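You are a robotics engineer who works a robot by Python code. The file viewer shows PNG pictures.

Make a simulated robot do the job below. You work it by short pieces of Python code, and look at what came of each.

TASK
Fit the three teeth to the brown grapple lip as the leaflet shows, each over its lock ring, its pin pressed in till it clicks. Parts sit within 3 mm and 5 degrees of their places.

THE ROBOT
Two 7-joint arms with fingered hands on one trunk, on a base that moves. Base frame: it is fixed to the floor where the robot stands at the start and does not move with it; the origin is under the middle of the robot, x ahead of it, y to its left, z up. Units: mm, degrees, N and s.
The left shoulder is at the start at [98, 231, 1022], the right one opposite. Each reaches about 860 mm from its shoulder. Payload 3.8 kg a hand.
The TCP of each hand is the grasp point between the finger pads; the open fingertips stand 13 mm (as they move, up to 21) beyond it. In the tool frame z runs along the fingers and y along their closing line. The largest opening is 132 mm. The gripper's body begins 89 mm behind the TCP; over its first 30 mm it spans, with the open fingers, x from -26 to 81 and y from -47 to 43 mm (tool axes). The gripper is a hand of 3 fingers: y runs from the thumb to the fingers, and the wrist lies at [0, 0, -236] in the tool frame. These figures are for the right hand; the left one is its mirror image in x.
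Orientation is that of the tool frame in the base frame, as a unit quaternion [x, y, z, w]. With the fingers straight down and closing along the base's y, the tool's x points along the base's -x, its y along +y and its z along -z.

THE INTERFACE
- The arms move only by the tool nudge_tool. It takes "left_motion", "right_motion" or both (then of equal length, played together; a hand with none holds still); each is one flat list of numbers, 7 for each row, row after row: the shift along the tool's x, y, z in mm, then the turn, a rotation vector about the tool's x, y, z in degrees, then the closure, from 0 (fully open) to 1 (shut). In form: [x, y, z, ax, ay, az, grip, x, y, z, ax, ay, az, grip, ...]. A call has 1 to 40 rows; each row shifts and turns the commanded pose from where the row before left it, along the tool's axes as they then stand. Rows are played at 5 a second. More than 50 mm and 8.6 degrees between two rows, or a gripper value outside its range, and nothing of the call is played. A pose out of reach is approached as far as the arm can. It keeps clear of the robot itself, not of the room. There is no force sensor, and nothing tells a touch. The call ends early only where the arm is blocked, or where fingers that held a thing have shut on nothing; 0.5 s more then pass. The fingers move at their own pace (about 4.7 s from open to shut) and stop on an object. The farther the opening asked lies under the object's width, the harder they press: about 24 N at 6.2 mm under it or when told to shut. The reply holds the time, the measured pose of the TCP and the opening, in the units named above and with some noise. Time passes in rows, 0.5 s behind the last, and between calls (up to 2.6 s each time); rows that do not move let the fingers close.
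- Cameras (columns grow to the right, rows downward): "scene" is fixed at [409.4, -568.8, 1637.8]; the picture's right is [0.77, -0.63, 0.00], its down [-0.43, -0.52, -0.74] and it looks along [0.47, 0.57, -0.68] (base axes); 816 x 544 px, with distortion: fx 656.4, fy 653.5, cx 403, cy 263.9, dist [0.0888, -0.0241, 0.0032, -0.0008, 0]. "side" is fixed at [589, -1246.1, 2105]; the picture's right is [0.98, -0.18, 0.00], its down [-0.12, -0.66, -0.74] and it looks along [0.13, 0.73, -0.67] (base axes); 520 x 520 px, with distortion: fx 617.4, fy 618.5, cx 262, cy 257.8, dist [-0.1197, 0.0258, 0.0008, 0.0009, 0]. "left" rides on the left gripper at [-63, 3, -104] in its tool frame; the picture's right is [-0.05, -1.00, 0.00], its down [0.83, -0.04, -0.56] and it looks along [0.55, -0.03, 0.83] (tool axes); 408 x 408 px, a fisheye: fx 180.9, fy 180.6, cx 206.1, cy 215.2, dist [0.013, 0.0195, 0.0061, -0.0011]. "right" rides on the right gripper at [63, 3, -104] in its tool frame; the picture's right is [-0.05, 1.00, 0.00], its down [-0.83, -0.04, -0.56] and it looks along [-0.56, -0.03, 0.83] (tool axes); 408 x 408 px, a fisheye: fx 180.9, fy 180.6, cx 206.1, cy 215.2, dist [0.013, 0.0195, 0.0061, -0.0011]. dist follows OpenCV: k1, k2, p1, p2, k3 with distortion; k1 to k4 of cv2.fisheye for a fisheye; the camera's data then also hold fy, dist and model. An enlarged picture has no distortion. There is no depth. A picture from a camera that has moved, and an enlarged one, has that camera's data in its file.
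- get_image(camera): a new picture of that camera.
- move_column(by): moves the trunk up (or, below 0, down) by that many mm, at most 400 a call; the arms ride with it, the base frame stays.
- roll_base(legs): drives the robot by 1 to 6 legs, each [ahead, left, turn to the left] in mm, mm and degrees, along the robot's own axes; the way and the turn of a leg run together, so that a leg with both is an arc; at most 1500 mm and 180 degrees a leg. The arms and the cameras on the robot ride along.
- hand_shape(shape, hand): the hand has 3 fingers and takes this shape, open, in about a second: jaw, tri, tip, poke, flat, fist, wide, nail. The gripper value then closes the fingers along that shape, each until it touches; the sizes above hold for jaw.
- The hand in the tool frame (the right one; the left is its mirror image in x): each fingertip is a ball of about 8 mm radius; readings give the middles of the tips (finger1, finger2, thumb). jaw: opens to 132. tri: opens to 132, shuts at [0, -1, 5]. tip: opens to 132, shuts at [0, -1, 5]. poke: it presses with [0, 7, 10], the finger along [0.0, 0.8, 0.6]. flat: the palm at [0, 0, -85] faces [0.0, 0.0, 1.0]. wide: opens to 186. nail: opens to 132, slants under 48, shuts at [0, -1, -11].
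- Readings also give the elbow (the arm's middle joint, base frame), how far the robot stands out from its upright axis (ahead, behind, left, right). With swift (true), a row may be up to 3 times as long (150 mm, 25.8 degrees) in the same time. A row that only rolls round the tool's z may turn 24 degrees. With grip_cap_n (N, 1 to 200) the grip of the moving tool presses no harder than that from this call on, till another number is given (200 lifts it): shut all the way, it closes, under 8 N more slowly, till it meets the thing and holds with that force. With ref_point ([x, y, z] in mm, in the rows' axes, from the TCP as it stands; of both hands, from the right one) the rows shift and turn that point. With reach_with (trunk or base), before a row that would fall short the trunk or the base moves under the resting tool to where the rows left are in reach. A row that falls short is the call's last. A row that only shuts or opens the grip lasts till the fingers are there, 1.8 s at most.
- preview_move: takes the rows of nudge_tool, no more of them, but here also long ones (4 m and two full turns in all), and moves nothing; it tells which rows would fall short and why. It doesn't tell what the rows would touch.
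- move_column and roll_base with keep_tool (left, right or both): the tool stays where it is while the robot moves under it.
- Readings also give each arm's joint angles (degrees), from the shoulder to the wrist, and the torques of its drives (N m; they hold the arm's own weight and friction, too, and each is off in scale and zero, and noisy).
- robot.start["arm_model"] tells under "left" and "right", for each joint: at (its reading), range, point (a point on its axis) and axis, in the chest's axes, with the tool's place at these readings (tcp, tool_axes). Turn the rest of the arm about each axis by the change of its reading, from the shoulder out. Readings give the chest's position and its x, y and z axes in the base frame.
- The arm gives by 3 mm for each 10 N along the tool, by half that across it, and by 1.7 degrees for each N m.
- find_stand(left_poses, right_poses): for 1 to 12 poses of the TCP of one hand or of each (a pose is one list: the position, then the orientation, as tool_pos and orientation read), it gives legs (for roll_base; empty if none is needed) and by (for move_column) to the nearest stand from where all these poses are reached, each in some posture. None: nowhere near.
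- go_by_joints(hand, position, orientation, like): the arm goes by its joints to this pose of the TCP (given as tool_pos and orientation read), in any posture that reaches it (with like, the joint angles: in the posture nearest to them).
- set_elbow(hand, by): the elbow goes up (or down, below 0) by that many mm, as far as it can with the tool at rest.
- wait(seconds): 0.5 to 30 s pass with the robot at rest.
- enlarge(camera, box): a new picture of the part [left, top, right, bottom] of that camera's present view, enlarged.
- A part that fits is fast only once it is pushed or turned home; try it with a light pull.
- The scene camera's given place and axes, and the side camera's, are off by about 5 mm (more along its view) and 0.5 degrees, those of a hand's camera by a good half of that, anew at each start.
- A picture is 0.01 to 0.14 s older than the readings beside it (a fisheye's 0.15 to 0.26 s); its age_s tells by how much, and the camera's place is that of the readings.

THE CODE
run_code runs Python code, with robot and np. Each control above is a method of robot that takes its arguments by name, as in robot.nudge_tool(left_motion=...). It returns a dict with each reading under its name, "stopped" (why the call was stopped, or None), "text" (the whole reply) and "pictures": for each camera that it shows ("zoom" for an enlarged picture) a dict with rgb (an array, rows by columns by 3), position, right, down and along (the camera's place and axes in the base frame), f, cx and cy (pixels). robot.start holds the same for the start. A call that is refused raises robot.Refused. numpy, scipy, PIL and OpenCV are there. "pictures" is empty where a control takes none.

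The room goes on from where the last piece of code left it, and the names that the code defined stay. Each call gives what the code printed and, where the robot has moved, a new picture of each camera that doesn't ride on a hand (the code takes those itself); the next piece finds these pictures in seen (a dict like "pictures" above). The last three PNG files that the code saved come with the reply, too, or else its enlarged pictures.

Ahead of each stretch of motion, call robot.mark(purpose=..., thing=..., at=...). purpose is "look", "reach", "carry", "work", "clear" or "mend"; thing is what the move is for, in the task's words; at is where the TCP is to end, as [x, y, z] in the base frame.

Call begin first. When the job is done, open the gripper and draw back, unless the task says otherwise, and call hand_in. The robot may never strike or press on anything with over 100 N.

Request:
begin()

```text
The code runs in /workdir/runs/start0.
t: 0.0
left_tool_pos: [460.7, 213.6, 1094.6]
left_orientation: [-0.002, 1.0, 0.0, -0.001]
left_finger_gap: 131.9
left_shape: jaw
left_fingertips: [[-11.6, 74.4, 5.0], [12.3, 74.1, 5.2], [0.5, -74.4, 4.4]]
left_joint angles: [155.0, 74.7, -79.6, 91.4, -57.0, 115.2, -32.3]
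left_joint torques: [11.85, -1.04, 4.01, -1.71, 0.04, -0.04, -0.05]
left_elbow: [295.6, 426.4, 1190.6]
right_tool_pos: [497.8, -125.6, 1160.5]
right_orientation: [0.001, 1.0, 0.0, 0.001]
right_finger_gap: 132.0
right_shape: jaw
right_fingertips: [[11.8, 73.9, 4.7], [-12.2, 74.6, 5.4], [0.6, -74.4, 4.6]]
right_joint angles: [168.2, 53.3, -95.6, 63.9, 129.0, -115.2, -40.1]
right_joint torques: [12.68, 0.8, 4.11, -2.7, -0.03, -0.02, 0.01]
right_elbow: [313.4, -309.8, 1253.1]
trunk travel left (down, up): [-304.0, 177.0]
robot x, y, heading: [-0.7, -2.7, -0.3]
stands out: [548.0, 288.0, 490.0, 382.0]
chest position: [53.7, 0.2, 1006.7]
chest axes: [[0.8457, 0.0, -0.5337], [0.0, 1.0, 0.0], [0.5337, 0.0, 0.8457]]
at 0 s; pictures: scene, side
```

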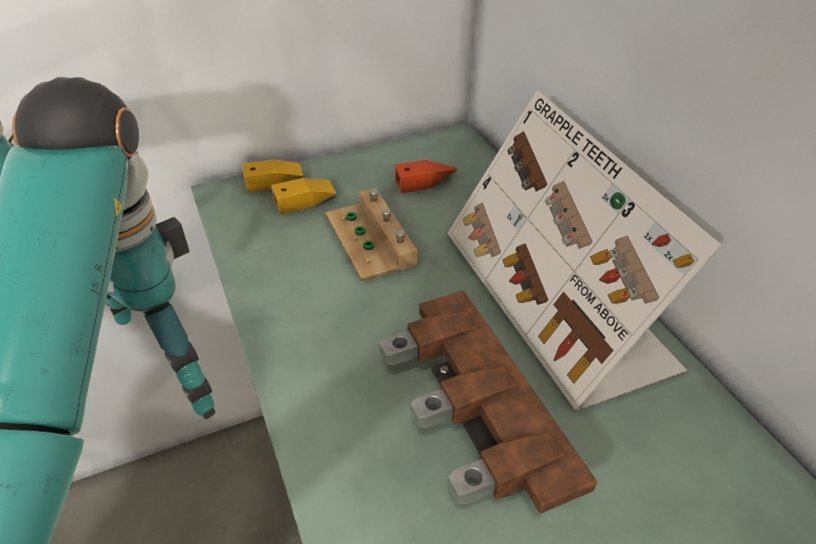

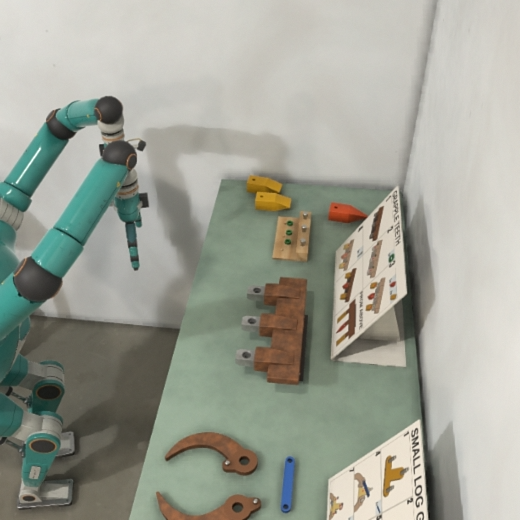

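```python
from PIL import Image
import cv2
def save(p,name):
    Image.fromarray(p['rgb'] if isinstance(p,dict) else p).save(name)
def enl(cam,box,name):
    r=robot.enlarge(camera=cam,box=box)
    p=r['pictures']['zoom']; save(p,name); return p
z1=enl('scene',[440,80,730,410],'z1.png')
print({k:(v if k!='rgb' else v.shape) for k,v in z1.items()})
z2=enl('scene',[230,140,470,300],'z2.png')
z3=enl('scene',[360,280,610,530],'z3.png')
print(robot.start.keys()); print(robot.start['arm_model'])
```

```text
{'position': array([ 409.4, -568.8, 1637.8]), 'right': array([ 0.7744, -0.6327,  0.    ]), 'down': array([-0.4271, -0.5227, -0.7378]), 'along': array([ 0.4668,  0.5713, -0.675 ]), 'f': 1078.7, 'cx': 130.8, 'cy': 302.2, 'age_s': 0.039, 'rgb': (542, 816, 3)}
dict_keys(['stopped', 'text', 't', 'left_tool_pos', 'left_orientation', 'left_finger_gap', 'left_shape', 'left_fingertips', 'left_joint angles', 'left_joint torques', 'left_elbow', 'right_tool_pos', 'right_orientation', 'right_finger_gap', 'right_shape', 'right_fingertips', 'right_joint angles', 'right_joint torques', 'right_elbow', 'trunk travel left (down, up)', 'robot x, y, heading', 'stands out', 'chest position', 'chest axes', 'pictures', 'arm_model'])
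{'left': {'at': [154.96, 74.75, -79.6, 91.36, -57.0, 115.16, -32.3], 'range': [[-66.0, 170.0], [-23.0, 147.0], [-147.0, 147.0], [2.0, 144.0], [-164.0, 164.0], [-115.0, 115.0], [-172.0, 172.0]], 'point': [[20.0, 173.9, 0.0], [28.6, 231.4, 37.1], [50.6, 295.5, 106.2], [107.4, 422.9, 286.0], [131.6, 369.2, 366.5], [168.5, 214.5, 491.6], [197.9, 214.4, 445.1]], 'axis': [[0.0, -0.9553, -0.2955], [-0.906, -0.1251, 0.4044], [-0.2271, -0.6626, -0.7137], [0.9556, -0.0102, -0.2946], [-0.1824, 0.7644, -0.6184], [0.7145, 0.5351, 0.4507], [-0.5337, 0.0005, 0.8457]], 'slides': [False, False, False, False, False, False, False], 'tcp': [294.7, 214.4, 291.8], 'tool_axes': [[-0.8457, -0.0009, -0.5337], [-0.0005, 1.0, -0.0009], [0.5337, -0.0005, -0.8457]]}, 'right': {'at': [168.24, 53.28, -95.61, 63.87, 128.95, -115.17, -40.07], 'range': [[-66.0, 170.0], [-23.0, 147.0], [-147.0, 147.0], [2.0, 144.0], [-164.0, 164.0], [-115.0, 115.0], [-172.0, 172.0]], 'point': [[20.0, -173.9, 0.0], [24.2, -231.0, 38.6], [40.1, -262.8, 128.5], [83.6, -309.5, 347.0], [110.5, -264.5, 431.8], [164.3, -124.5, 567.7], [193.6, -124.4, 521.2]], 'axis': [[0.0, -0.9553, 0.2955], [0.979, -0.0602, -0.1946], [0.1646, -0.329, 0.9299], [-0.9626, 0.1521, 0.2242], [0.2657, 0.6919, 0.6714], [0.6464, -0.6445, 0.4084], [0.5344, 0.0003, -0.8453]], 'slides': [False, False, False, False, False, False, False], 'tcp': [290.6, -124.4, 367.9], 'tool_axes': [[-0.8453, 0.0011, -0.5344], [0.0007, 1.0, 0.0009], [0.5344, 0.0003, -0.8453]]}}
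at 0 s; pictures: z1.png, z2.png, z3.png
```

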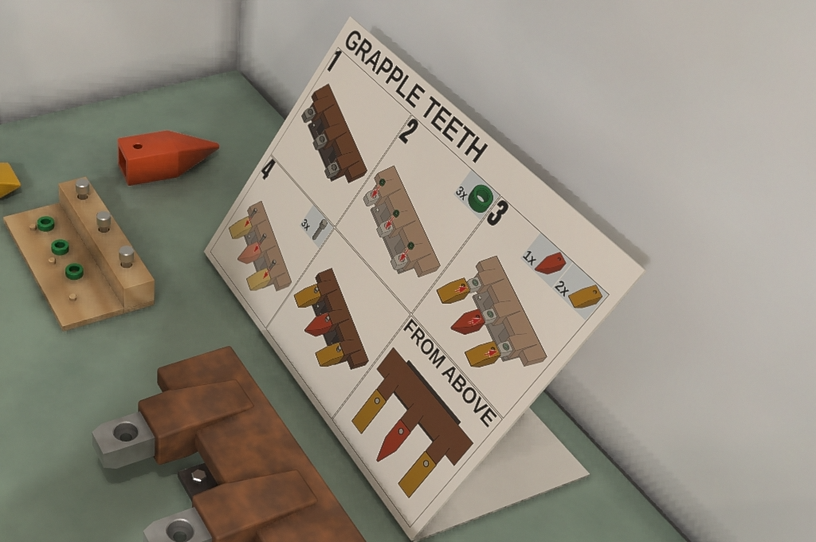

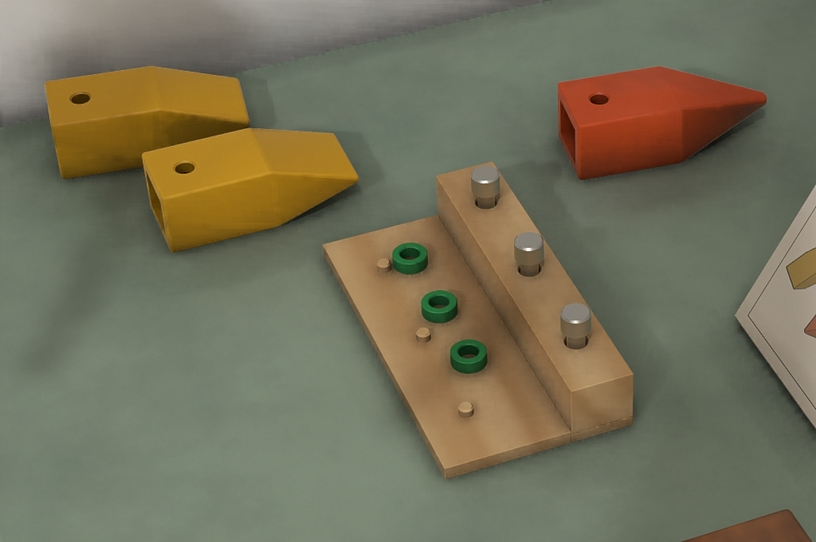

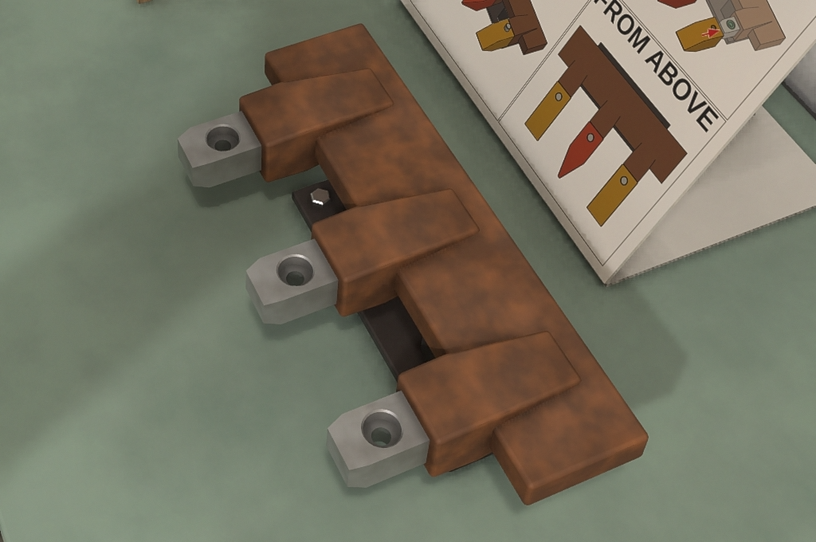

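```python
a=enl('scene',[520,150,650,260],'z1.png')
b=enl('scene',[575,200,710,320],'z2.png')
c=enl('scene',[445,170,570,320],'z3.png')
```

```text
at 0 s; pictures: z1.png, z2.png, z3.png
```

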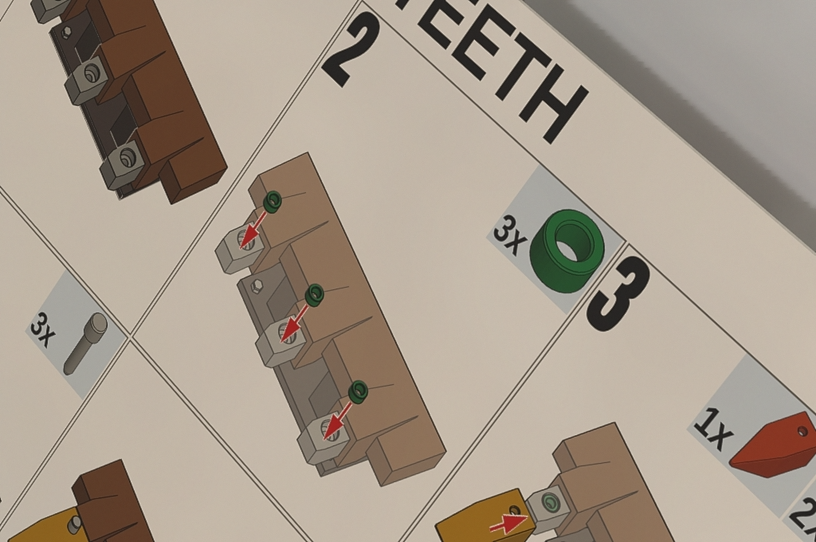

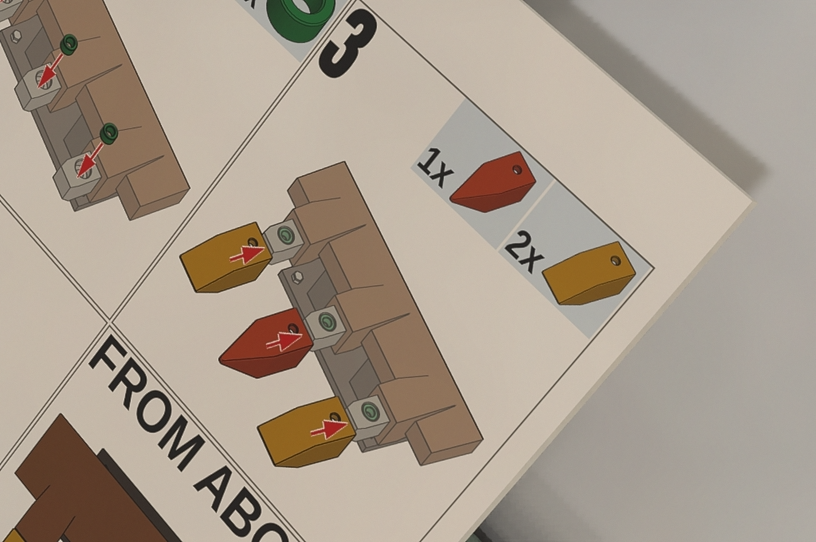

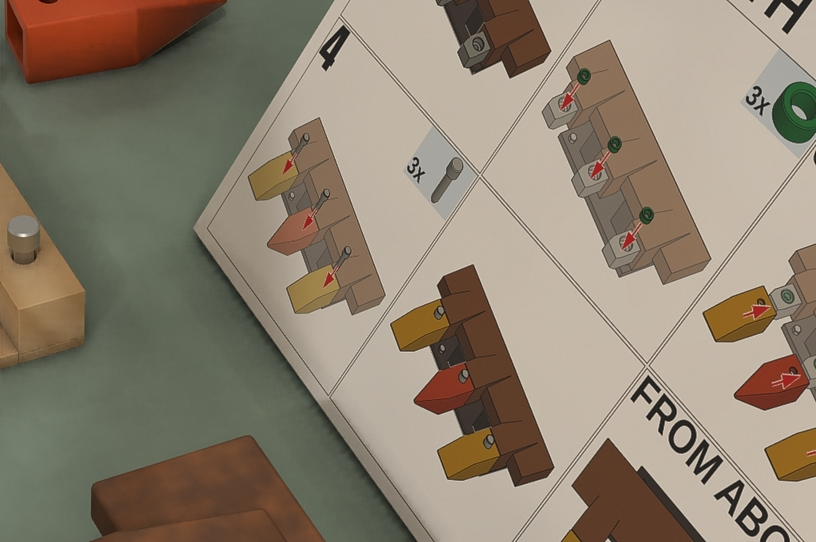

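```python
sA=enl('scene',[320,180,440,290],'z1.png')
dA=enl('side',[250,190,330,270],'z2.png')
dB=enl('side',[225,270,325,390],'z3.png')
for p in (sA,dA,dB): print({k:(v if k!='rgb' else v.shape) for k,v in p.items()})
```

```text
{'position': array([ 409.4, -568.8, 1637.8]), 'right': array([ 0.7744, -0.6327,  0.    ]), 'down': array([-0.4271, -0.5227, -0.7378]), 'along': array([ 0.4668,  0.5713, -0.675 ]), 'f': 3219.6, 'cx': 520.5, 'cy': 413.2, 'age_s': 0.039, 'rgb': (542, 816, 3)}
{'position': array([  589. , -1246.1,  2105. ]), 'right': array([ 0.9842, -0.177 ,  0.    ]), 'down': array([-0.1189, -0.6611, -0.7408]), 'along': array([ 0.1311,  0.7291, -0.6718]), 'f': 4003.6, 'cx': 77.9, 'cy': 440.5, 'age_s': 0.036, 'rgb': (520, 520, 3)}
{'position': array([  589. , -1246.1,  2105. ]), 'right': array([ 0.9842, -0.177 ,  0.    ]), 'down': array([-0.1189, -0.6611, -0.7408]), 'along': array([ 0.1311,  0.7291, -0.6718]), 'f': 2663.4, 'cx': 203.6, 'cy': -52.7, 'age_s': 0.036, 'rgb': (520, 520, 3)}
at 0 s; pictures: z1.png, z2.png, z3.png
```

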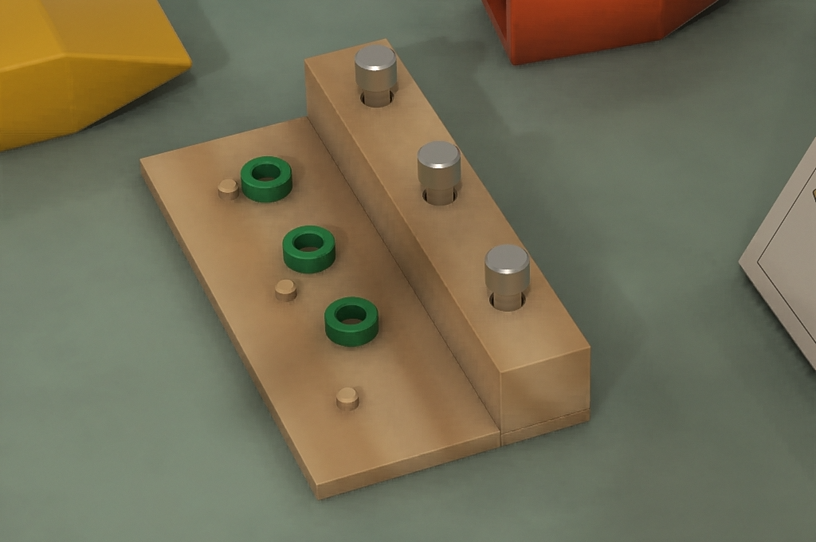

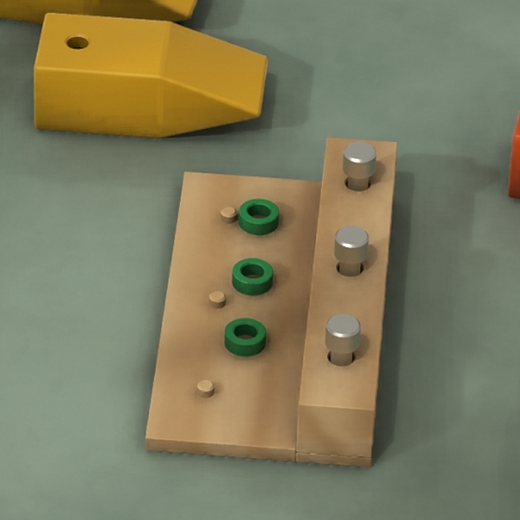

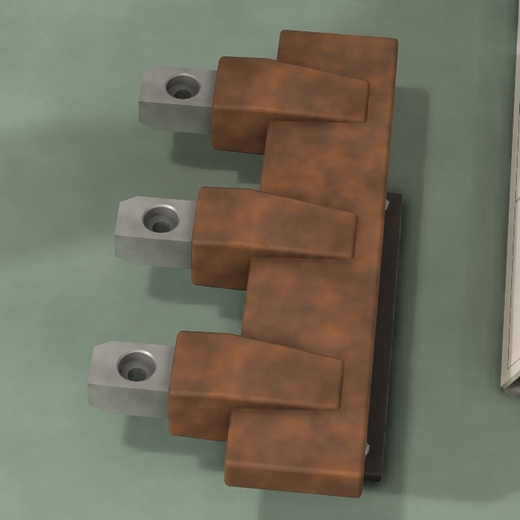

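```python
sB=enl('scene',[365,320,515,430],'z1.png')
sC=enl('scene',[400,420,550,520],'z2.png')
dC=enl('side',[222,280,308,366],'z3.png')
```

```text
at 0 s; pictures: z1.png, z2.png, z3.png
```

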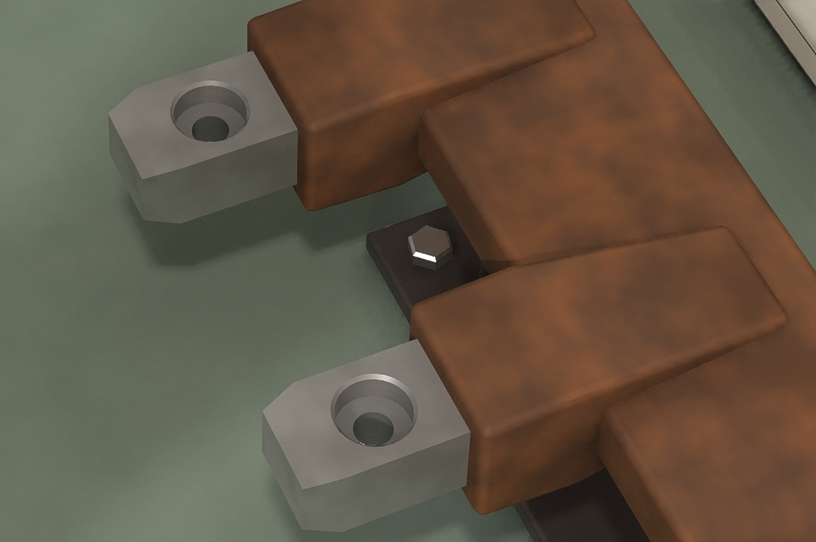

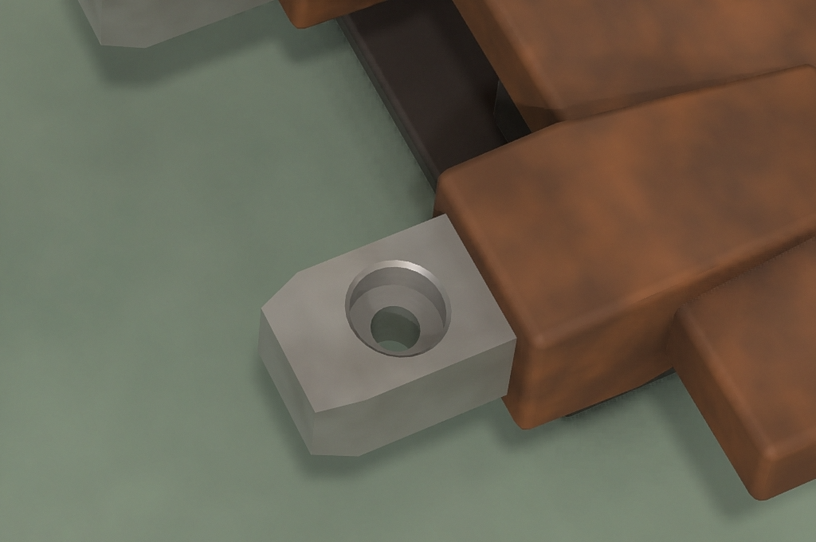

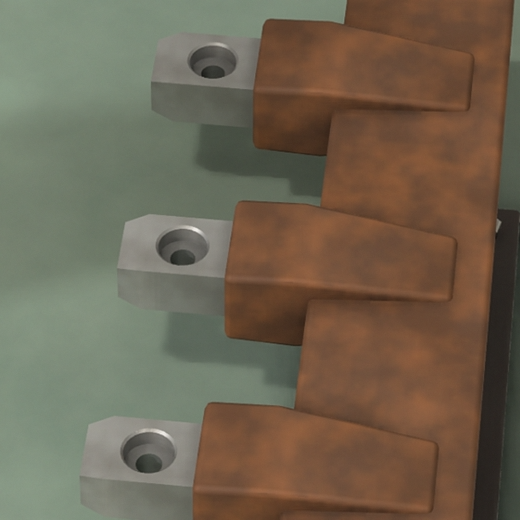

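```python
sD=enl('scene',[225,140,361,230],'z1.png')
sE=enl('scene',[360,135,496,225],'z2.png')
dD=enl('side',[235,140,375,280],'z3.png')
```

```text
at 0 s; pictures: z1.png, z2.png, z3.png
```

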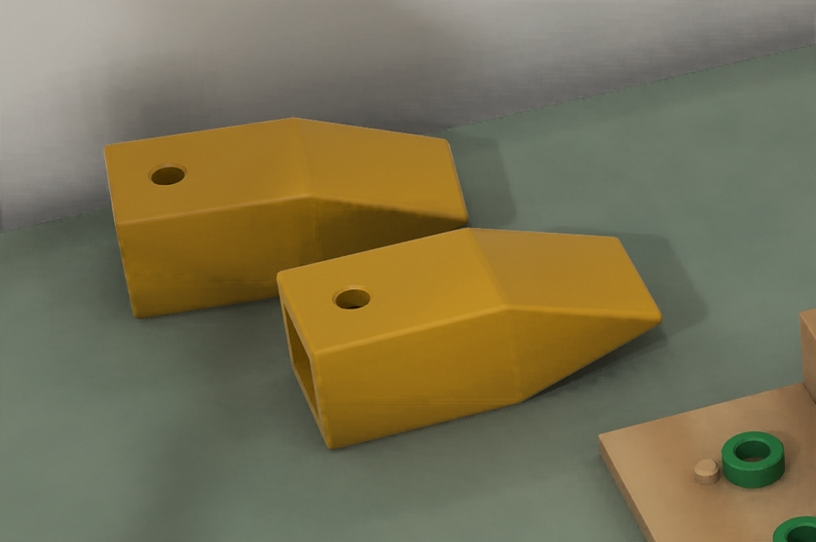

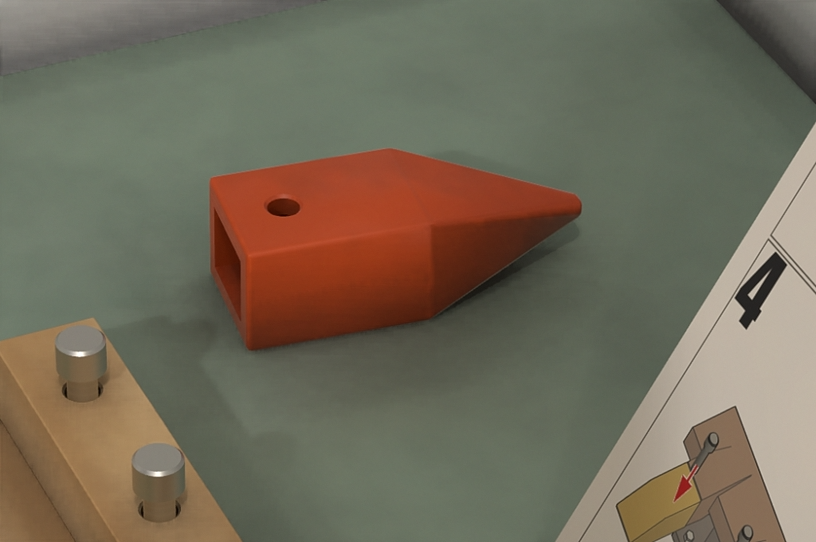

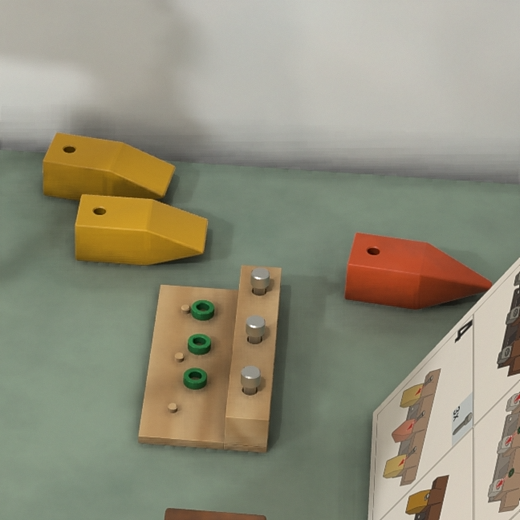

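```python
np.set_printoptions(precision=2,suppress=True,linewidth=150)
def ray(p,u,v):
    d=np.array(p['along'])+np.array(p['right'])*(u-p['cx'])/p['f']+np.array(p['down'])*(v-p['cy'])/p['f']
    return np.array(p['position'],float),d/np.linalg.norm(d)
def tri(*obs):
    A=np.zeros((3,3));b=np.zeros(3);R=[]
    for p,u,v in obs:
        o,d=ray(p,u,v);M=np.eye(3)-np.outer(d,d);A+=M;b+=M@o;R.append((o,M))
    x=np.linalg.solve(A,b)
    return x,[round(float(np.linalg.norm(M@(x-o))),2) for o,M in R]
def onz(p,u,v,z):
    o,d=ray(p,u,v);return o+d*(z-o[2])/d[2]
def proj(p,X):
    q=np.array(X,float)-np.array(p['position']);z=q@np.array(p['along'])
    return np.stack([p['cx']+p['f']*(q@np.array(p['right']))/z,p['cy']+p['f']*(q@np.array(p['down']))/z],-1)
F={
'pin1':((sA,375.5,58),(dA,359.5,153)),
'pin2':((sA,439,154.5),(dA,351.5,238)),
'pin3':((sA,507,258.5),(dA,343,326.5)),
'ring1':((sA,266,172),(dA,258.5,211)),
'ring2':((sA,308.5,242),(dA,252.5,270.5)),
'ring3':((sA,351,314),(dA,245,331)),
'trayTL':((sA,140,159),(dA,184,172)),
'trayBL':((sA,317,486),(dA,146,438)),
'trayBLb':((sA,318,499),(dA,146,449)),
'blkBR':((sA,590,346),(dA,375,409)),
'blkBRb':((sA,590,419),(dA,371,465)),
'blkBL':((sA,500,373),(dA,299,404)),
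'blkTL':((sA,304,59),(dA,327,138)),
'blkTR':((sA,387,39),(dA,397,142)),
'hole1':((sB,210,111),(dC,212.5,61)),
'hole2':((sB,374,410),(dC,182.5,245.5)),
'hole3':((sC,398,308),(dC,148,451)),
'n1a':((sB,109,113),(dC,160,39)),
'n1b':((sB,141,179),(dC,151,80)),
'n2a':((sB,263,411),(dC,127,222)),
'n2b':((sB,303,488),(dC,118,266)),
'n3a':((sC,261,309),(dC,89,424)),
'n3b':((sC,315,412),(dC,80,475)),
'n1c':((sB,297,130),(dC,254,90)),
'n2c':((sB,469,431),(dC,225,277)),
'n3c':((sC,516,338),(dC,193,486)),
'Y1hole':((sD,167.5,175),(dD,69,149.5)),
'Y2hole':((sD,352,297.5),(dD,99.5,211)),
'Y2hole_':((sD,352,297.5),(dA,77,42.5)),
'Rhole':((sE,283,206),(dD,373,251)),
}
for k,o in F.items(): print(k,*tri(*o))
```

```text
pin1 [992.69 230.8  912.54] [2.51, 2.51]
pin2 [974.46 168.83 912.44] [2.7, 2.7]
pin3 [956.28 107.24 912.3 ] [2.7, 2.7]
ring1 [946.31 240.92 874.96] [2.3, 2.3]
ring2 [934.09 197.3  874.6 ] [2.25, 2.25]
ring3 [921.39 154.3  874.68] [2.36, 2.36]
trayTL [918.19 285.6  868.25] [2.21, 2.21]
trayBL [862.95  97.1  866.48] [2.11, 2.11]
trayBLb [863.11  97.19 859.79] [2.32, 2.32]
blkBR [963.75  70.61 892.35] [2.54, 2.54]
blkBRb [963.39  69.52 858.69] [2.49, 2.49]
blkBL [930.22  79.32 892.82] [2.36, 2.36]
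blkTL [986.07 268.76 893.59] [2.55, 2.55]
blkTR [1019.06  258.95  893.79] [2.33, 2.33]
hole1 [ 781.73 -106.27  944.27] [2.44, 2.44]
hole2 [ 751.24 -210.24  943.3 ] [2.59, 2.59]
hole3 [ 720.41 -314.57  942.52] [3.11, 3.11]
n1a [761.32 -86.53 941.47] [1.91, 1.91]
n1b [ 753.42 -111.02  941.6 ] [2.01, 2.01]
n2a [ 730.63 -190.55  940.23] [2.33, 2.33]
n2b [ 723.01 -215.4   941.33] [2.28, 2.28]
n3a [ 699.35 -295.09  939.85] [2.71, 2.71]
n3b [ 692.3  -319.43  939.33] [2.92, 2.92]
n1c [ 796.64 -126.21  943.32] [2.37, 2.37]
n2c [ 765.8  -230.38  943.1 ] [2.66, 2.66]
n3c [ 734.97 -335.05  942.42] [2.95, 2.95]
Y1hole [865.92 455.07 900.45] [1.56, 1.56]
Y2hole [877.15 358.94 899.56] [1.78, 1.78]
Y2hole_ [877.12 358.85 899.53] [1.85, 1.85]
Rhole [1101.91  264.44  897.41] [2.99, 2.99]
at 0 s; pictures: none, as the robot has not moved
```

```python
fA=enl('scene',[130,340,266,430],'z1.png')
L0=robot.get_image(camera='left')['pictures']['left']
R0=robot.get_image(camera='right')['pictures']['right']
save(cv2.resize(np.hstack([L0['rgb'],R0['rgb']]),None,fx=2,fy=2,interpolation=cv2.INTER_CUBIC),'z2.png')
print({k:(v if k!='rgb' else v.shape) for k,v in L0.items()})
fB=enl('side',[85,180,185,280],'z3.png')
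```

```text
{'position': array([ 520.7,  217.3, 1200.6]), 'right': array([ 0.05, -1.  ,  0.  ]), 'down': array([-0.83, -0.04,  0.56]), 'along': array([-0.55, -0.03, -0.83]), 'f': 180.9, 'cx': 206.1, 'cy': 215.2, 'fy': 180.6, 'dist': array([ 0.01,  0.02,  0.01, -0.  ]), 'model': 'fisheye', 'age_s': 0.217, 'rgb': (408, 408, 3)}
at 0 s; pictures: z1.png, z2.png, z3.png
```

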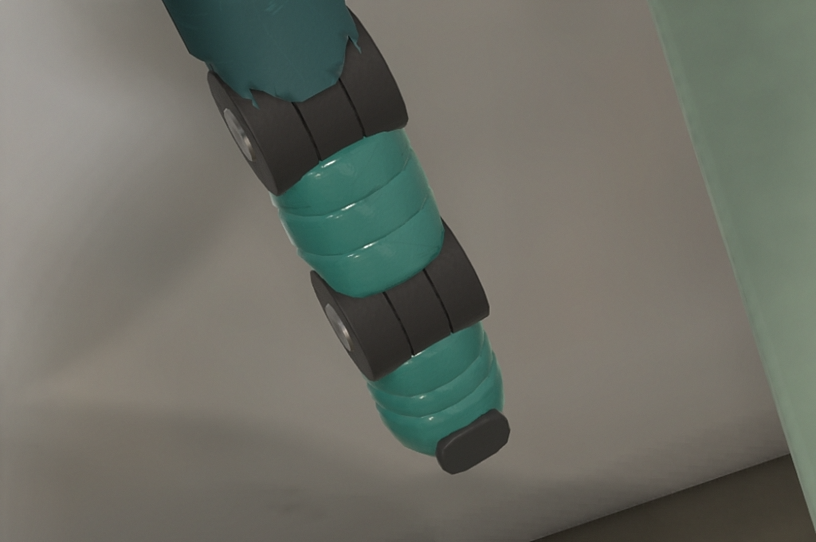

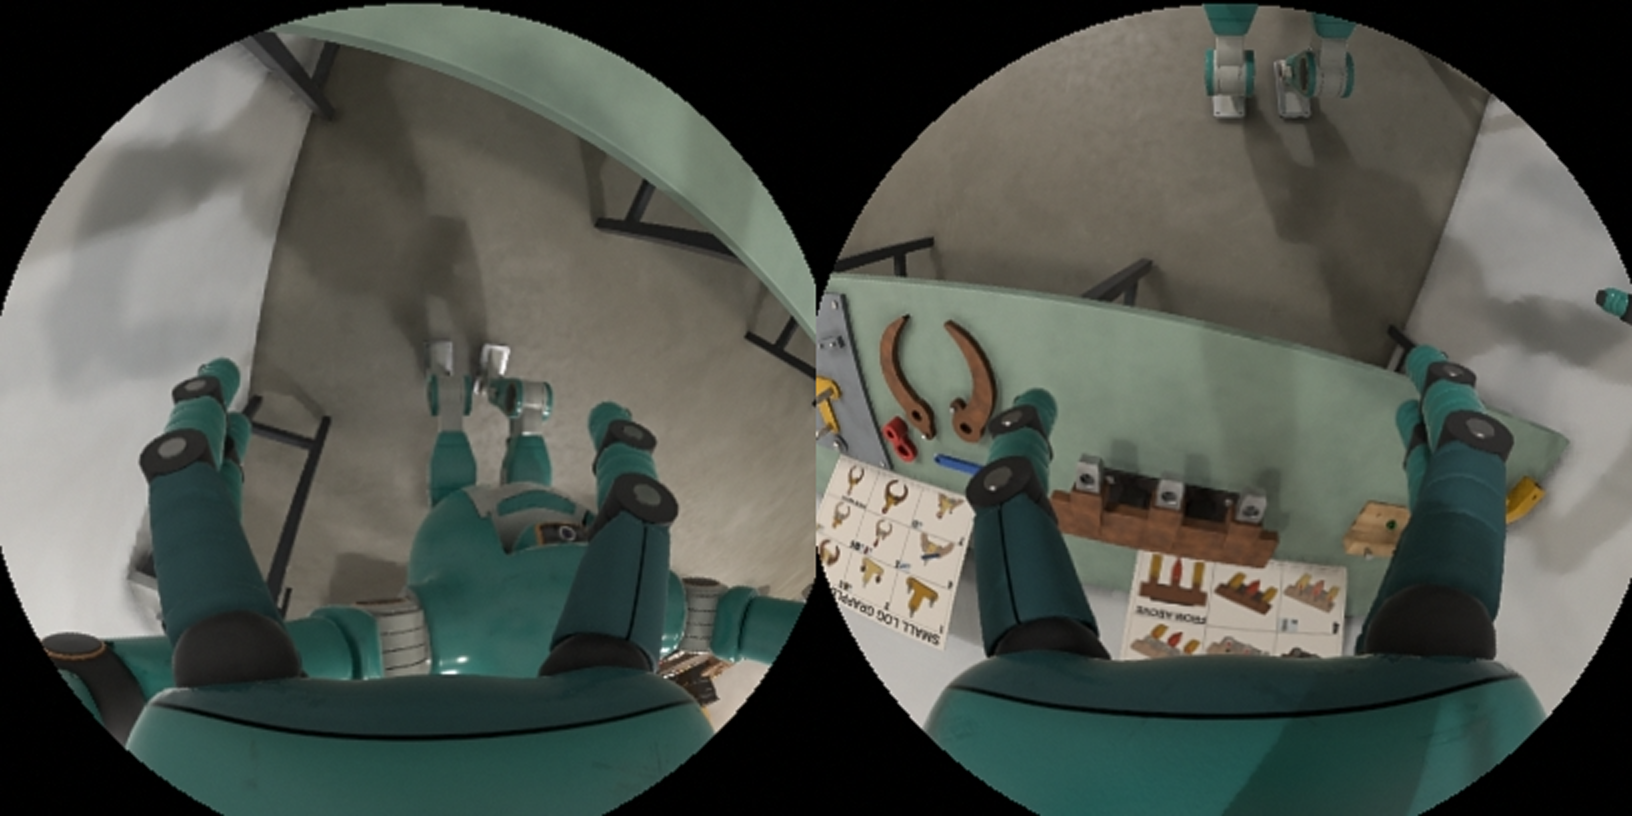

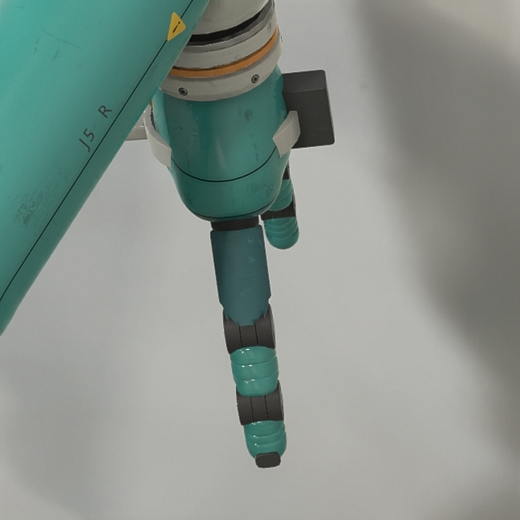

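```python
np.set_printoptions(precision=4,suppress=True,linewidth=150)
rA=enl('right',[115,190,235,310],'z1.png')
print({k:(v if k!='rgb' else v.shape) for k,v in rA.items()})
rB=enl('right',[150,250,270,370],'z2.png')
save(cv2.resize(rA['rgb'],None,fx=2,fy=2,interpolation=cv2.INTER_CUBIC),'z1.png')
save(cv2.resize(rB['rgb'][::-1,::-1],None,fx=2,fy=2,interpolation=cv2.INTER_CUBIC),'z2.png')
S0=robot.start['pictures']['scene'];D0=robot.start['pictures']['side']
print({k:(v if k!='rgb' else v.shape) for k,v in S0.items()})
def rawray(p,u,v):
    K=np.array([[p['f'],0,p['cx']],[0,p['fy'],p['cy']],[0,0,1.]])
    pt=np.array([[[u,v]]],float)
    if p.get('model')=='fisheye': q=cv2.fisheye.undistortPoints(pt,K,np.array(p['dist'],float))[0,0]
    else: q=cv2.undistortPoints(pt,K,np.array(p['dist'],float))[0,0]
    d=p['along']+q[0]*p['right']+q[1]*p['down']
    return np.array(p['position'],float),d/np.linalg.norm(d)
def rawz(p,u,v,z):
    o,d=rawray(p,u,v);return o+d*(z-o[2])/d[2]
th=np.radians(-16.4);U=np.array([np.cos(th),np.sin(th),0]);V=np.array([-np.sin(th),np.cos(th),0])
np.set_printoptions(precision=1,suppress=True,linewidth=150)
for n,(p,u,v) in dict(c1=(S0,191,186),e1=(S0,302,543),c2=(S0,470,124),c1d=(D0,222,180),e2=(D0,135,519),lf1=(S0,448,234),lf2=(S0,578,410),lf2d=(D0,332,360)).items():
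    X=rawz(p,u,v,860);print(n,X,X@U,X@V)
def rawtri(*obs):
    A=np.zeros((3,3));b=np.zeros(3)
    for p,u,v in obs:
        o,d=rawray(p,u,v);M=np.eye(3)-np.outer(d,d);A+=M;b+=M@o
    return np.linalg.solve(A,b)
for o in [((S0,536,91),(D0,399,186)),((S0,721,243),(D0,406,292))]:
    X=rawtri(*o);print('leaflet top',X,X@U,X@V)
for n,(p,u,v) in dict(leg=(L0,300,111),legL=(L0,165,58),wall=(L0,128,180),wall2=(L0,150,80),legR=(R0,(1150-816)/2,131),o1=(L0,163,210),o2=(L0,128,200)).items():
    X=rawz(p,u,v,0);print(n,X,X@U,X@V)
```

```text
{'position': array([ 433.6, -121.1, 1264.9]), 'right': array([ 0.0526,  0.9986, -0.0007]), 'down': array([ 0.8302, -0.0434,  0.5558]), 'along': array([ 0.5549, -0.0298, -0.8314]), 'f': 520.8, 'cx': 315.3, 'cy': 79.4, 'age_s': 0.162, 'rgb': (408, 408, 3)}
{'position': array([ 409.4, -568.8, 1637.8]), 'right': array([ 0.7744, -0.6327,  0.    ]), 'down': array([-0.4271, -0.5227, -0.7378]), 'along': array([ 0.4668,  0.5713, -0.675 ]), 'f': 656.4, 'cx': 403.0, 'cy': 263.9, 'fy': 653.5, 'dist': array([ 0.0888, -0.0241,  0.0032, -0.0008,  0.    ]), 'model': 'radial', 'age_s': 0.039, 'rgb': (544, 816, 3)}
c1 [766.5 537.1 860. ] 583.6220885548568 731.6538938574936
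e1 [ 544.9 -214.5  860. ] 583.3246616476983 -51.911729140647466
c2 [1366.6  360.9  860. ] 1209.1154714440079 732.0960882736498
c1d [765.8 527.7 860. ] 585.6772576934022 722.454620395412
e2 [ 427.8 -644.3  860. ] 592.3293480148292 -497.25990189318
lf1 [1063.7  100.6  860. ] 992.0378223648397 396.82079463029703
lf2 [ 944.8 -300.5  860. ] 991.2362322565474 -21.475213794197984
lf2d [ 939.  -307.3  860. ] 987.5518938241257 -29.686698877582064
leaflet top [1211.8   64.1 1109.7] 1144.3661507805546 403.66432591153176
leaflet top [1082.5 -342.7 1118.9] 1135.2061546126718 -23.111078089800163
leg [ 589.8 -409.2    0. ] 681.3364566070296 -226.04790487310393
legL [843.3 480.    0. ] 673.4799980084525 698.5926654268526
wall [  8.1 778.    0. ] -211.907504773233 748.6373738415514
wall2 [705.3 572.1   0. ] 515.0629603853253 747.9106137866232
legR [ 569.6 -397.4    0. ] 658.6134144969589 -220.45198026822695
o1 [-248.5  519.2    0. ] -384.99616135426174 427.92613443831766
o2 [-166.3  806.8    0. ] -387.35772088387677 727.0377567705981
at 0 s; pictures: z1.png, z2.png
```

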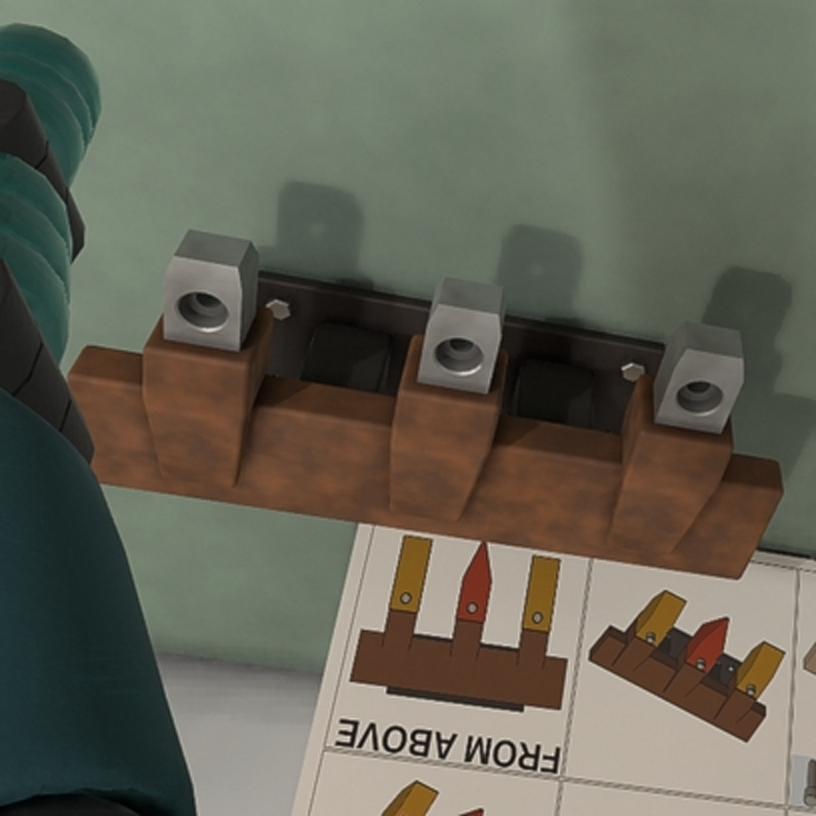

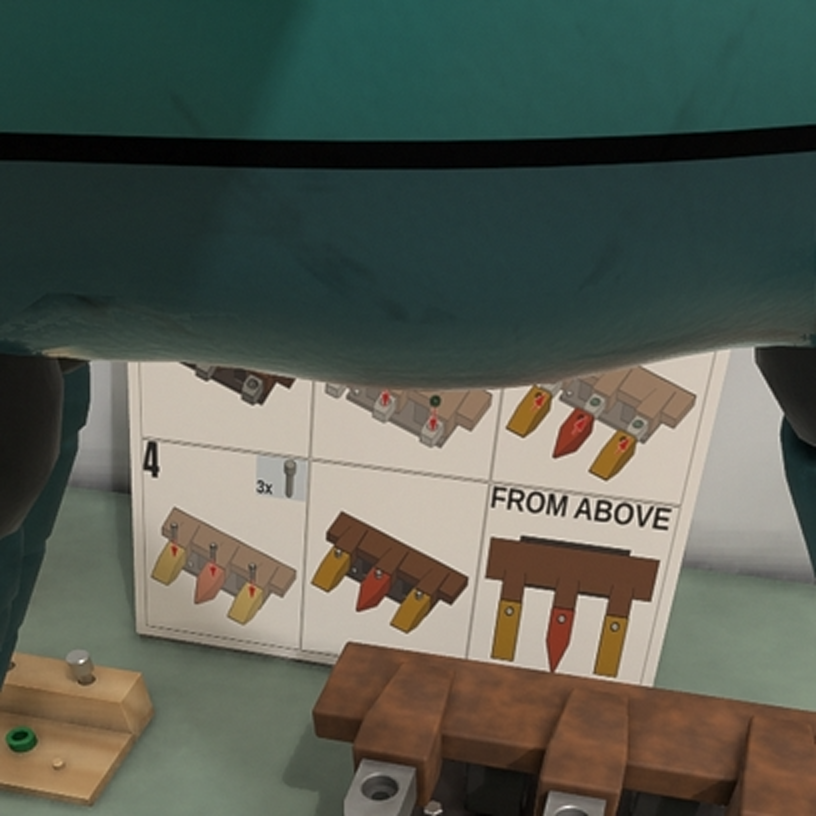

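```python
from scipy.spatial.transform import Rotation as Rot
np.set_printoptions(precision=4,suppress=True,linewidth=150)
for i in range(5):
    r=robot.get_image(camera='left');p=r['pictures']['left'];print(p['position'],p['right'],p['along'])
print(r.keys());print(r['text'])
def W(u,v,z): return U*u+V*v+np.array([0,0,z])
def T(X): return np.array([X@U,X@V,X[2]])
def Rdown(yaw):  # yaw in base, 0 = start orientation
    return Rot.from_euler('z',yaw,degrees=True)*Rot.from_quat([0,1,0,0])
def pose(X,R): return [float(a) for a in X]+[float(a) for a in R.as_quat()]
P=[pose(W(1020,560,885),Rdown(-16+180)),pose(W(740,680,885),Rdown(-16+180)),pose(W(690,-98,930),Rdown(-16)),pose(W(780,-98,1020),Rdown(-16)),pose(W(690,118,930),Rdown(-16)),pose(W(887,500,980),Rdown(-16))]
print(robot.find_stand(left_poses=P)['text'])
print(robot.find_stand(left_poses=P[1:])['text'])
```

```text
[ 520.7  217.3 1200.6] [ 0.0526 -0.9986  0.0013] [-0.5549 -0.0304 -0.8314]
[ 520.7  217.3 1200.6] [ 0.0526 -0.9986  0.0013] [-0.5549 -0.0304 -0.8314]
[ 520.7  217.3 1200.6] [ 0.0526 -0.9986  0.0013] [-0.5549 -0.0304 -0.8314]
[ 520.7  217.3 1200.6] [ 0.0526 -0.9986  0.0013] [-0.5549 -0.0304 -0.8314]
[ 520.7  217.3 1200.6] [ 0.0526 -0.9986  0.0013] [-0.5549 -0.0304 -0.8314]
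dict_keys(['stopped', 'text', 'taken', 'pictures'])
taken
legs: [[450.0, 0.0, 0.0], [0.0, 0.0, -30.0]]
by: 100.0
legs: [[375.0, -75.0, 0.0], [0.0, 0.0, -30.0]]
by: 0.0
at 0 s; pictures: scene, side
```

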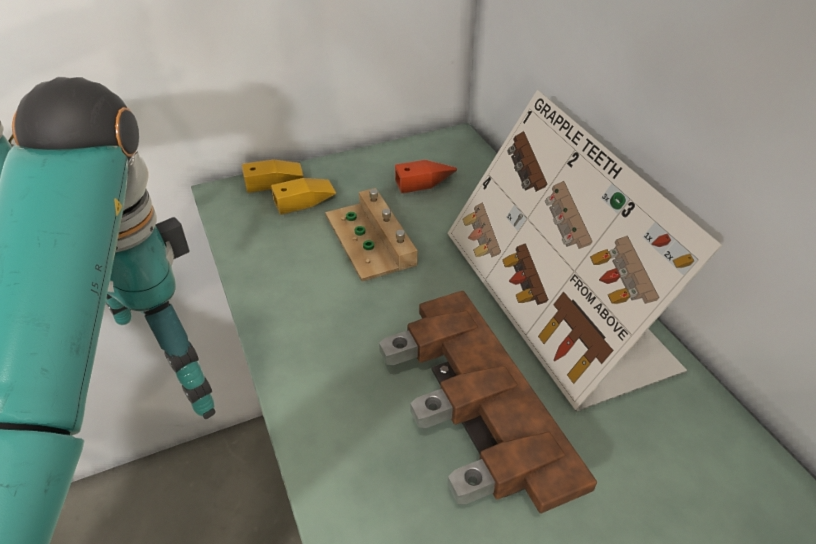

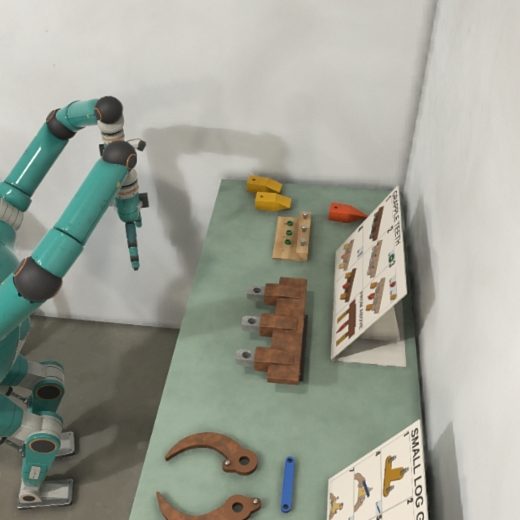

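```python
from scipy.optimize import least_squares
AM=robot.start['arm_model']
def fk(q,side='left'):
    m=AM[side];R=np.eye(3);t=np.zeros(3);pts=[]
    for i in range(7):
        p=np.array(m['point'][i]);a=np.array(m['axis'][i]);a=a/np.linalg.norm(a)
        pts.append(R@p+t)
        Ri=Rot.from_rotvec(a*np.radians(q[i]-m['at'][i])).as_matrix()
        t=t+R@(p-Ri@p);R=R@Ri
    return R@np.array(m['tcp'])+t,R@np.array(m['tool_axes']).T,np.array(pts)
def chest(x,y,h,cx,cz,pitch):
    Rz=Rot.from_euler('z',h,degrees=True).as_matrix()
    return np.array([x,y,0])+Rz@np.array([cx,0,cz]),Rz@Rot.from_euler('y',pitch,degrees=True).as_matrix()
def ik(X,R,C,q0,side='left',wreg=0.02,qref=None):
    c,Rc=C;rg=np.array(AM[side]['range']);qref=q0 if qref is None else qref
    def f(q):
        p,Rm,_=fk(q,side)
        return np.r_[c+Rc@p-X,5*np.degrees(Rot.from_matrix((Rc@Rm)@R.as_matrix().T).as_rotvec()),wreg*(q-qref)]
    s=least_squares(f,np.clip(q0,rg[:,0]+.1,rg[:,1]-.1),bounds=(rg[:,0],rg[:,1]))
    pts=fk(s.x,side)[2]@Rc.T+c
    return s.x,np.linalg.norm(s.fun[:6]),pts
np.set_printoptions(precision=0,suppress=True,linewidth=150)
tg={'ring1':(W(840,498,880),-16),'ring3':(W(840,408,880),-16),'n1':(W(780,118,960),-16),'n3':(W(780,-98,960),-16),'n3hi':(W(780,-98,1030),-16),'n1hi':(W(780,118,1030),-16),'t3':(W(690,-98,930),-16),'t1':(W(690,118,930),-16),'Y1':(W(740,680,885),164),'Y1hi':(W(740,680,1000),164),'R':(W(1020,560,885),164),'Rhi':(W(1020,560,980),164),'pin1':(W(887,500,980),-16)}
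for (u,v,h,cx,cz,pt) in [(432,127,-30,40,1107,20),(420,110,-40,40,1107,20),(420,110,-40,20,1157,10)]:
    b=W(u,v,0);C=chest(b[0],b[1],h,cx,cz,pt);print('---',u,v,h,cz)
    for k,(X,y) in tg.items():
        q,e,pts=ik(X,Rdown(y),C,np.array([110,50,-70,60,-57,100,0.]))
        print(k,q,round(e,1),'sh',T(pts[1]),'elb',T(pts[3]))
s6=enl('scene',[330,200,420,260],'z1.png')
d6=enl('side',[272,207,316,251],'z2.png')
```

```text
--- 432 127 -30 1107
ring1 [ 97. 126. -93. 130. -81.  69. -53.] 0.0 sh [ 570.  336. 1114.] elb [ 598.  642. 1218.]
ring3 [ 95. 115. -85. 138. -84.  71. -32.] 0.0 sh [ 570.  337. 1113.] elb [ 664.  632. 1209.]
n1 [112.  55. -67. 131. -75.  91.  26.] 0.0 sh [ 570.  335. 1119.] elb [ 881.  399. 1185.]
n3 [124.  19. -76.  88. -77.  89.  20.] 0.0 sh [ 570.  334. 1123.] elb [ 851.  192. 1196.]
n3hi [131.  21. -72.  84. -70.  94.  17.] 0.0 sh [ 569.  334. 1125.] elb [ 838.  194. 1237.]
n1hi [120.  57. -64. 126. -64.  95.  23.] 0.0 sh [ 570.  334. 1122.] elb [ 868.  401. 1228.]
t3 [124.  13. -76.  98. -79.  85.  35.] 0.0 sh [ 570.  334. 1123.] elb [ 837.  162. 1186.]
t1 [113.  44. -68. 143. -78.  88.  48.] 0.0 sh [ 570.  335. 1119.] elb [ 890.  341. 1173.]
Y1 [ 70. 147. -97. 115. -61.  52.  77.] 0.0 sh [ 567.  340. 1106.] elb [ 509.  598. 1292.]
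Y1hi [114. 147. -90. 105. -76. 103.  87.] 27.6 sh [ 570.  335. 1120.] elb [ 485.  641. 1183.]
R [ 93. 101. -87.  83. -74.  76. 105.] 0.0 sh [ 570.  337. 1113.] elb [ 732.  608. 1184.]
Rhi [101. 103. -80.  80. -75.  92. 105.] 0.0 sh [ 571.  336. 1115.] elb [ 725.  608. 1200.]
pin1 [105. 122. -81. 118. -72.  89. -56.] 0.0 sh [ 571.  336. 1117.] elb [ 623.  640. 1214.]
--- 420 110 -40 1107
ring1 [  99.  143. -102.  129.  -81.   69.  -63.] 0.0 sh [ 593.  292. 1115.] elb [ 577.  598. 1218.]
ring3 [ 98. 134. -95. 139. -83.  69. -42.] 0.0 sh [ 593.  292. 1114.] elb [ 632.  595. 1221.]
n1 [108.  72. -65. 140. -72.  90.  27.] 0.0 sh [ 593.  291. 1118.] elb [ 890.  396. 1189.]
n3 [119.  35. -75. 102. -77.  90.  27.] 0.0 sh [ 592.  290. 1121.] elb [ 888.  181. 1192.]
n3hi [126.  36. -72.  97. -70.  94.  25.] 0.0 sh [ 591.  290. 1124.] elb [ 876.  183. 1233.]
n1hi [117.  74. -61. 135. -60.  95.  25.] 0.0 sh [ 592.  290. 1121.] elb [ 879.  397. 1226.]
t3 [119.  26. -75. 110. -80.  86.  44.] 0.0 sh [ 592.  290. 1121.] elb [ 872.  139. 1180.]
t1 [ 87.  41. -42. 144. -76. 115.  55.] 31.7 sh [ 592.  294. 1111.] elb [ 907.  269. 1042.]
Y1 [  34.  147. -102.  109.  -10.   36.   32.] 0.1 sh [ 582.  303. 1099.] elb [ 641.  507. 1344.]
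Y1hi [-65. 147. -90.  98.  74.  98. -28.] 28.3 sh [ 557.  311. 1117.] elb [ 841.  440. 1205.]
R [ 88. 115. -92.  83. -67.  71.  98.] 0.0 sh [ 592.  293. 1111.] elb [ 733.  569. 1205.]
Rhi [ 95. 117. -82.  80. -71.  89.  98.] 0.0 sh [ 593.  292. 1113.] elb [ 721.  572. 1214.]
pin1 [109. 139. -88. 117. -73.  91. -64.] 0.0 sh [ 593.  291. 1118.] elb [ 606.  603. 1204.]
--- 420 110 -40 1157
ring1 [  85.  131. -108.  126.  -86.   58.  -58.] 0.0 sh [ 573.  302. 1168.] elb [ 610.  606. 1274.]
ring3 [  83.  121. -101.  135.  -91.   59.  -36.] 0.0 sh [ 572.  303. 1167.] elb [ 664.  596. 1269.]
n1 [ 95.  68. -74. 138. -83.  84.  25.] 0.0 sh [ 573.  301. 1171.] elb [ 876.  400. 1225.]
n3 [107.  30. -80.  99. -81.  83.  24.] 0.0 sh [ 572.  300. 1175.] elb [ 870.  185. 1227.]
n3hi [113.  32. -77.  96. -74.  88.  22.] 0.0 sh [ 571.  300. 1177.] elb [ 862.  190. 1269.]
n1hi [104.  70. -69. 135. -70.  88.  22.] 0.0 sh [ 572.  300. 1174.] elb [ 864.  405. 1266.]
t3 [106.  23. -81. 107. -85.  81.  40.] 0.0 sh [ 572.  300. 1175.] elb [ 855.  147. 1210.]
t1 [ 67.  39. -48. 144. -92. 115.  45.] 21.0 sh [ 571.  305. 1162.] elb [ 872.  312. 1044.]
Y1 [  68.  145. -116.  108.  -61.   45.   72.] 0.0 sh [ 571.  305. 1162.] elb [ 540.  585. 1322.]
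Y1hi [ 10. 147. -90. 100.   0.  49.  27.] 26.2 sh [ 557.  315. 1153.] elb [ 648.  495. 1407.]
R [  80.  105. -100.   78.  -65.   64.   97.] 0.0 sh [ 572.  303. 1166.] elb [ 746.  566. 1240.]
Rhi [ 87. 110. -92.  78. -70.  80.  98.] 0.0 sh [ 573.  302. 1168.] elb [ 724.  574. 1258.]
pin1 [ 96. 131. -97. 117. -76.  79. -62.] 0.0 sh [ 573.  301. 1171.] elb [ 612.  609. 1264.]
at 0 s; pictures: z1.png, z2.png
```

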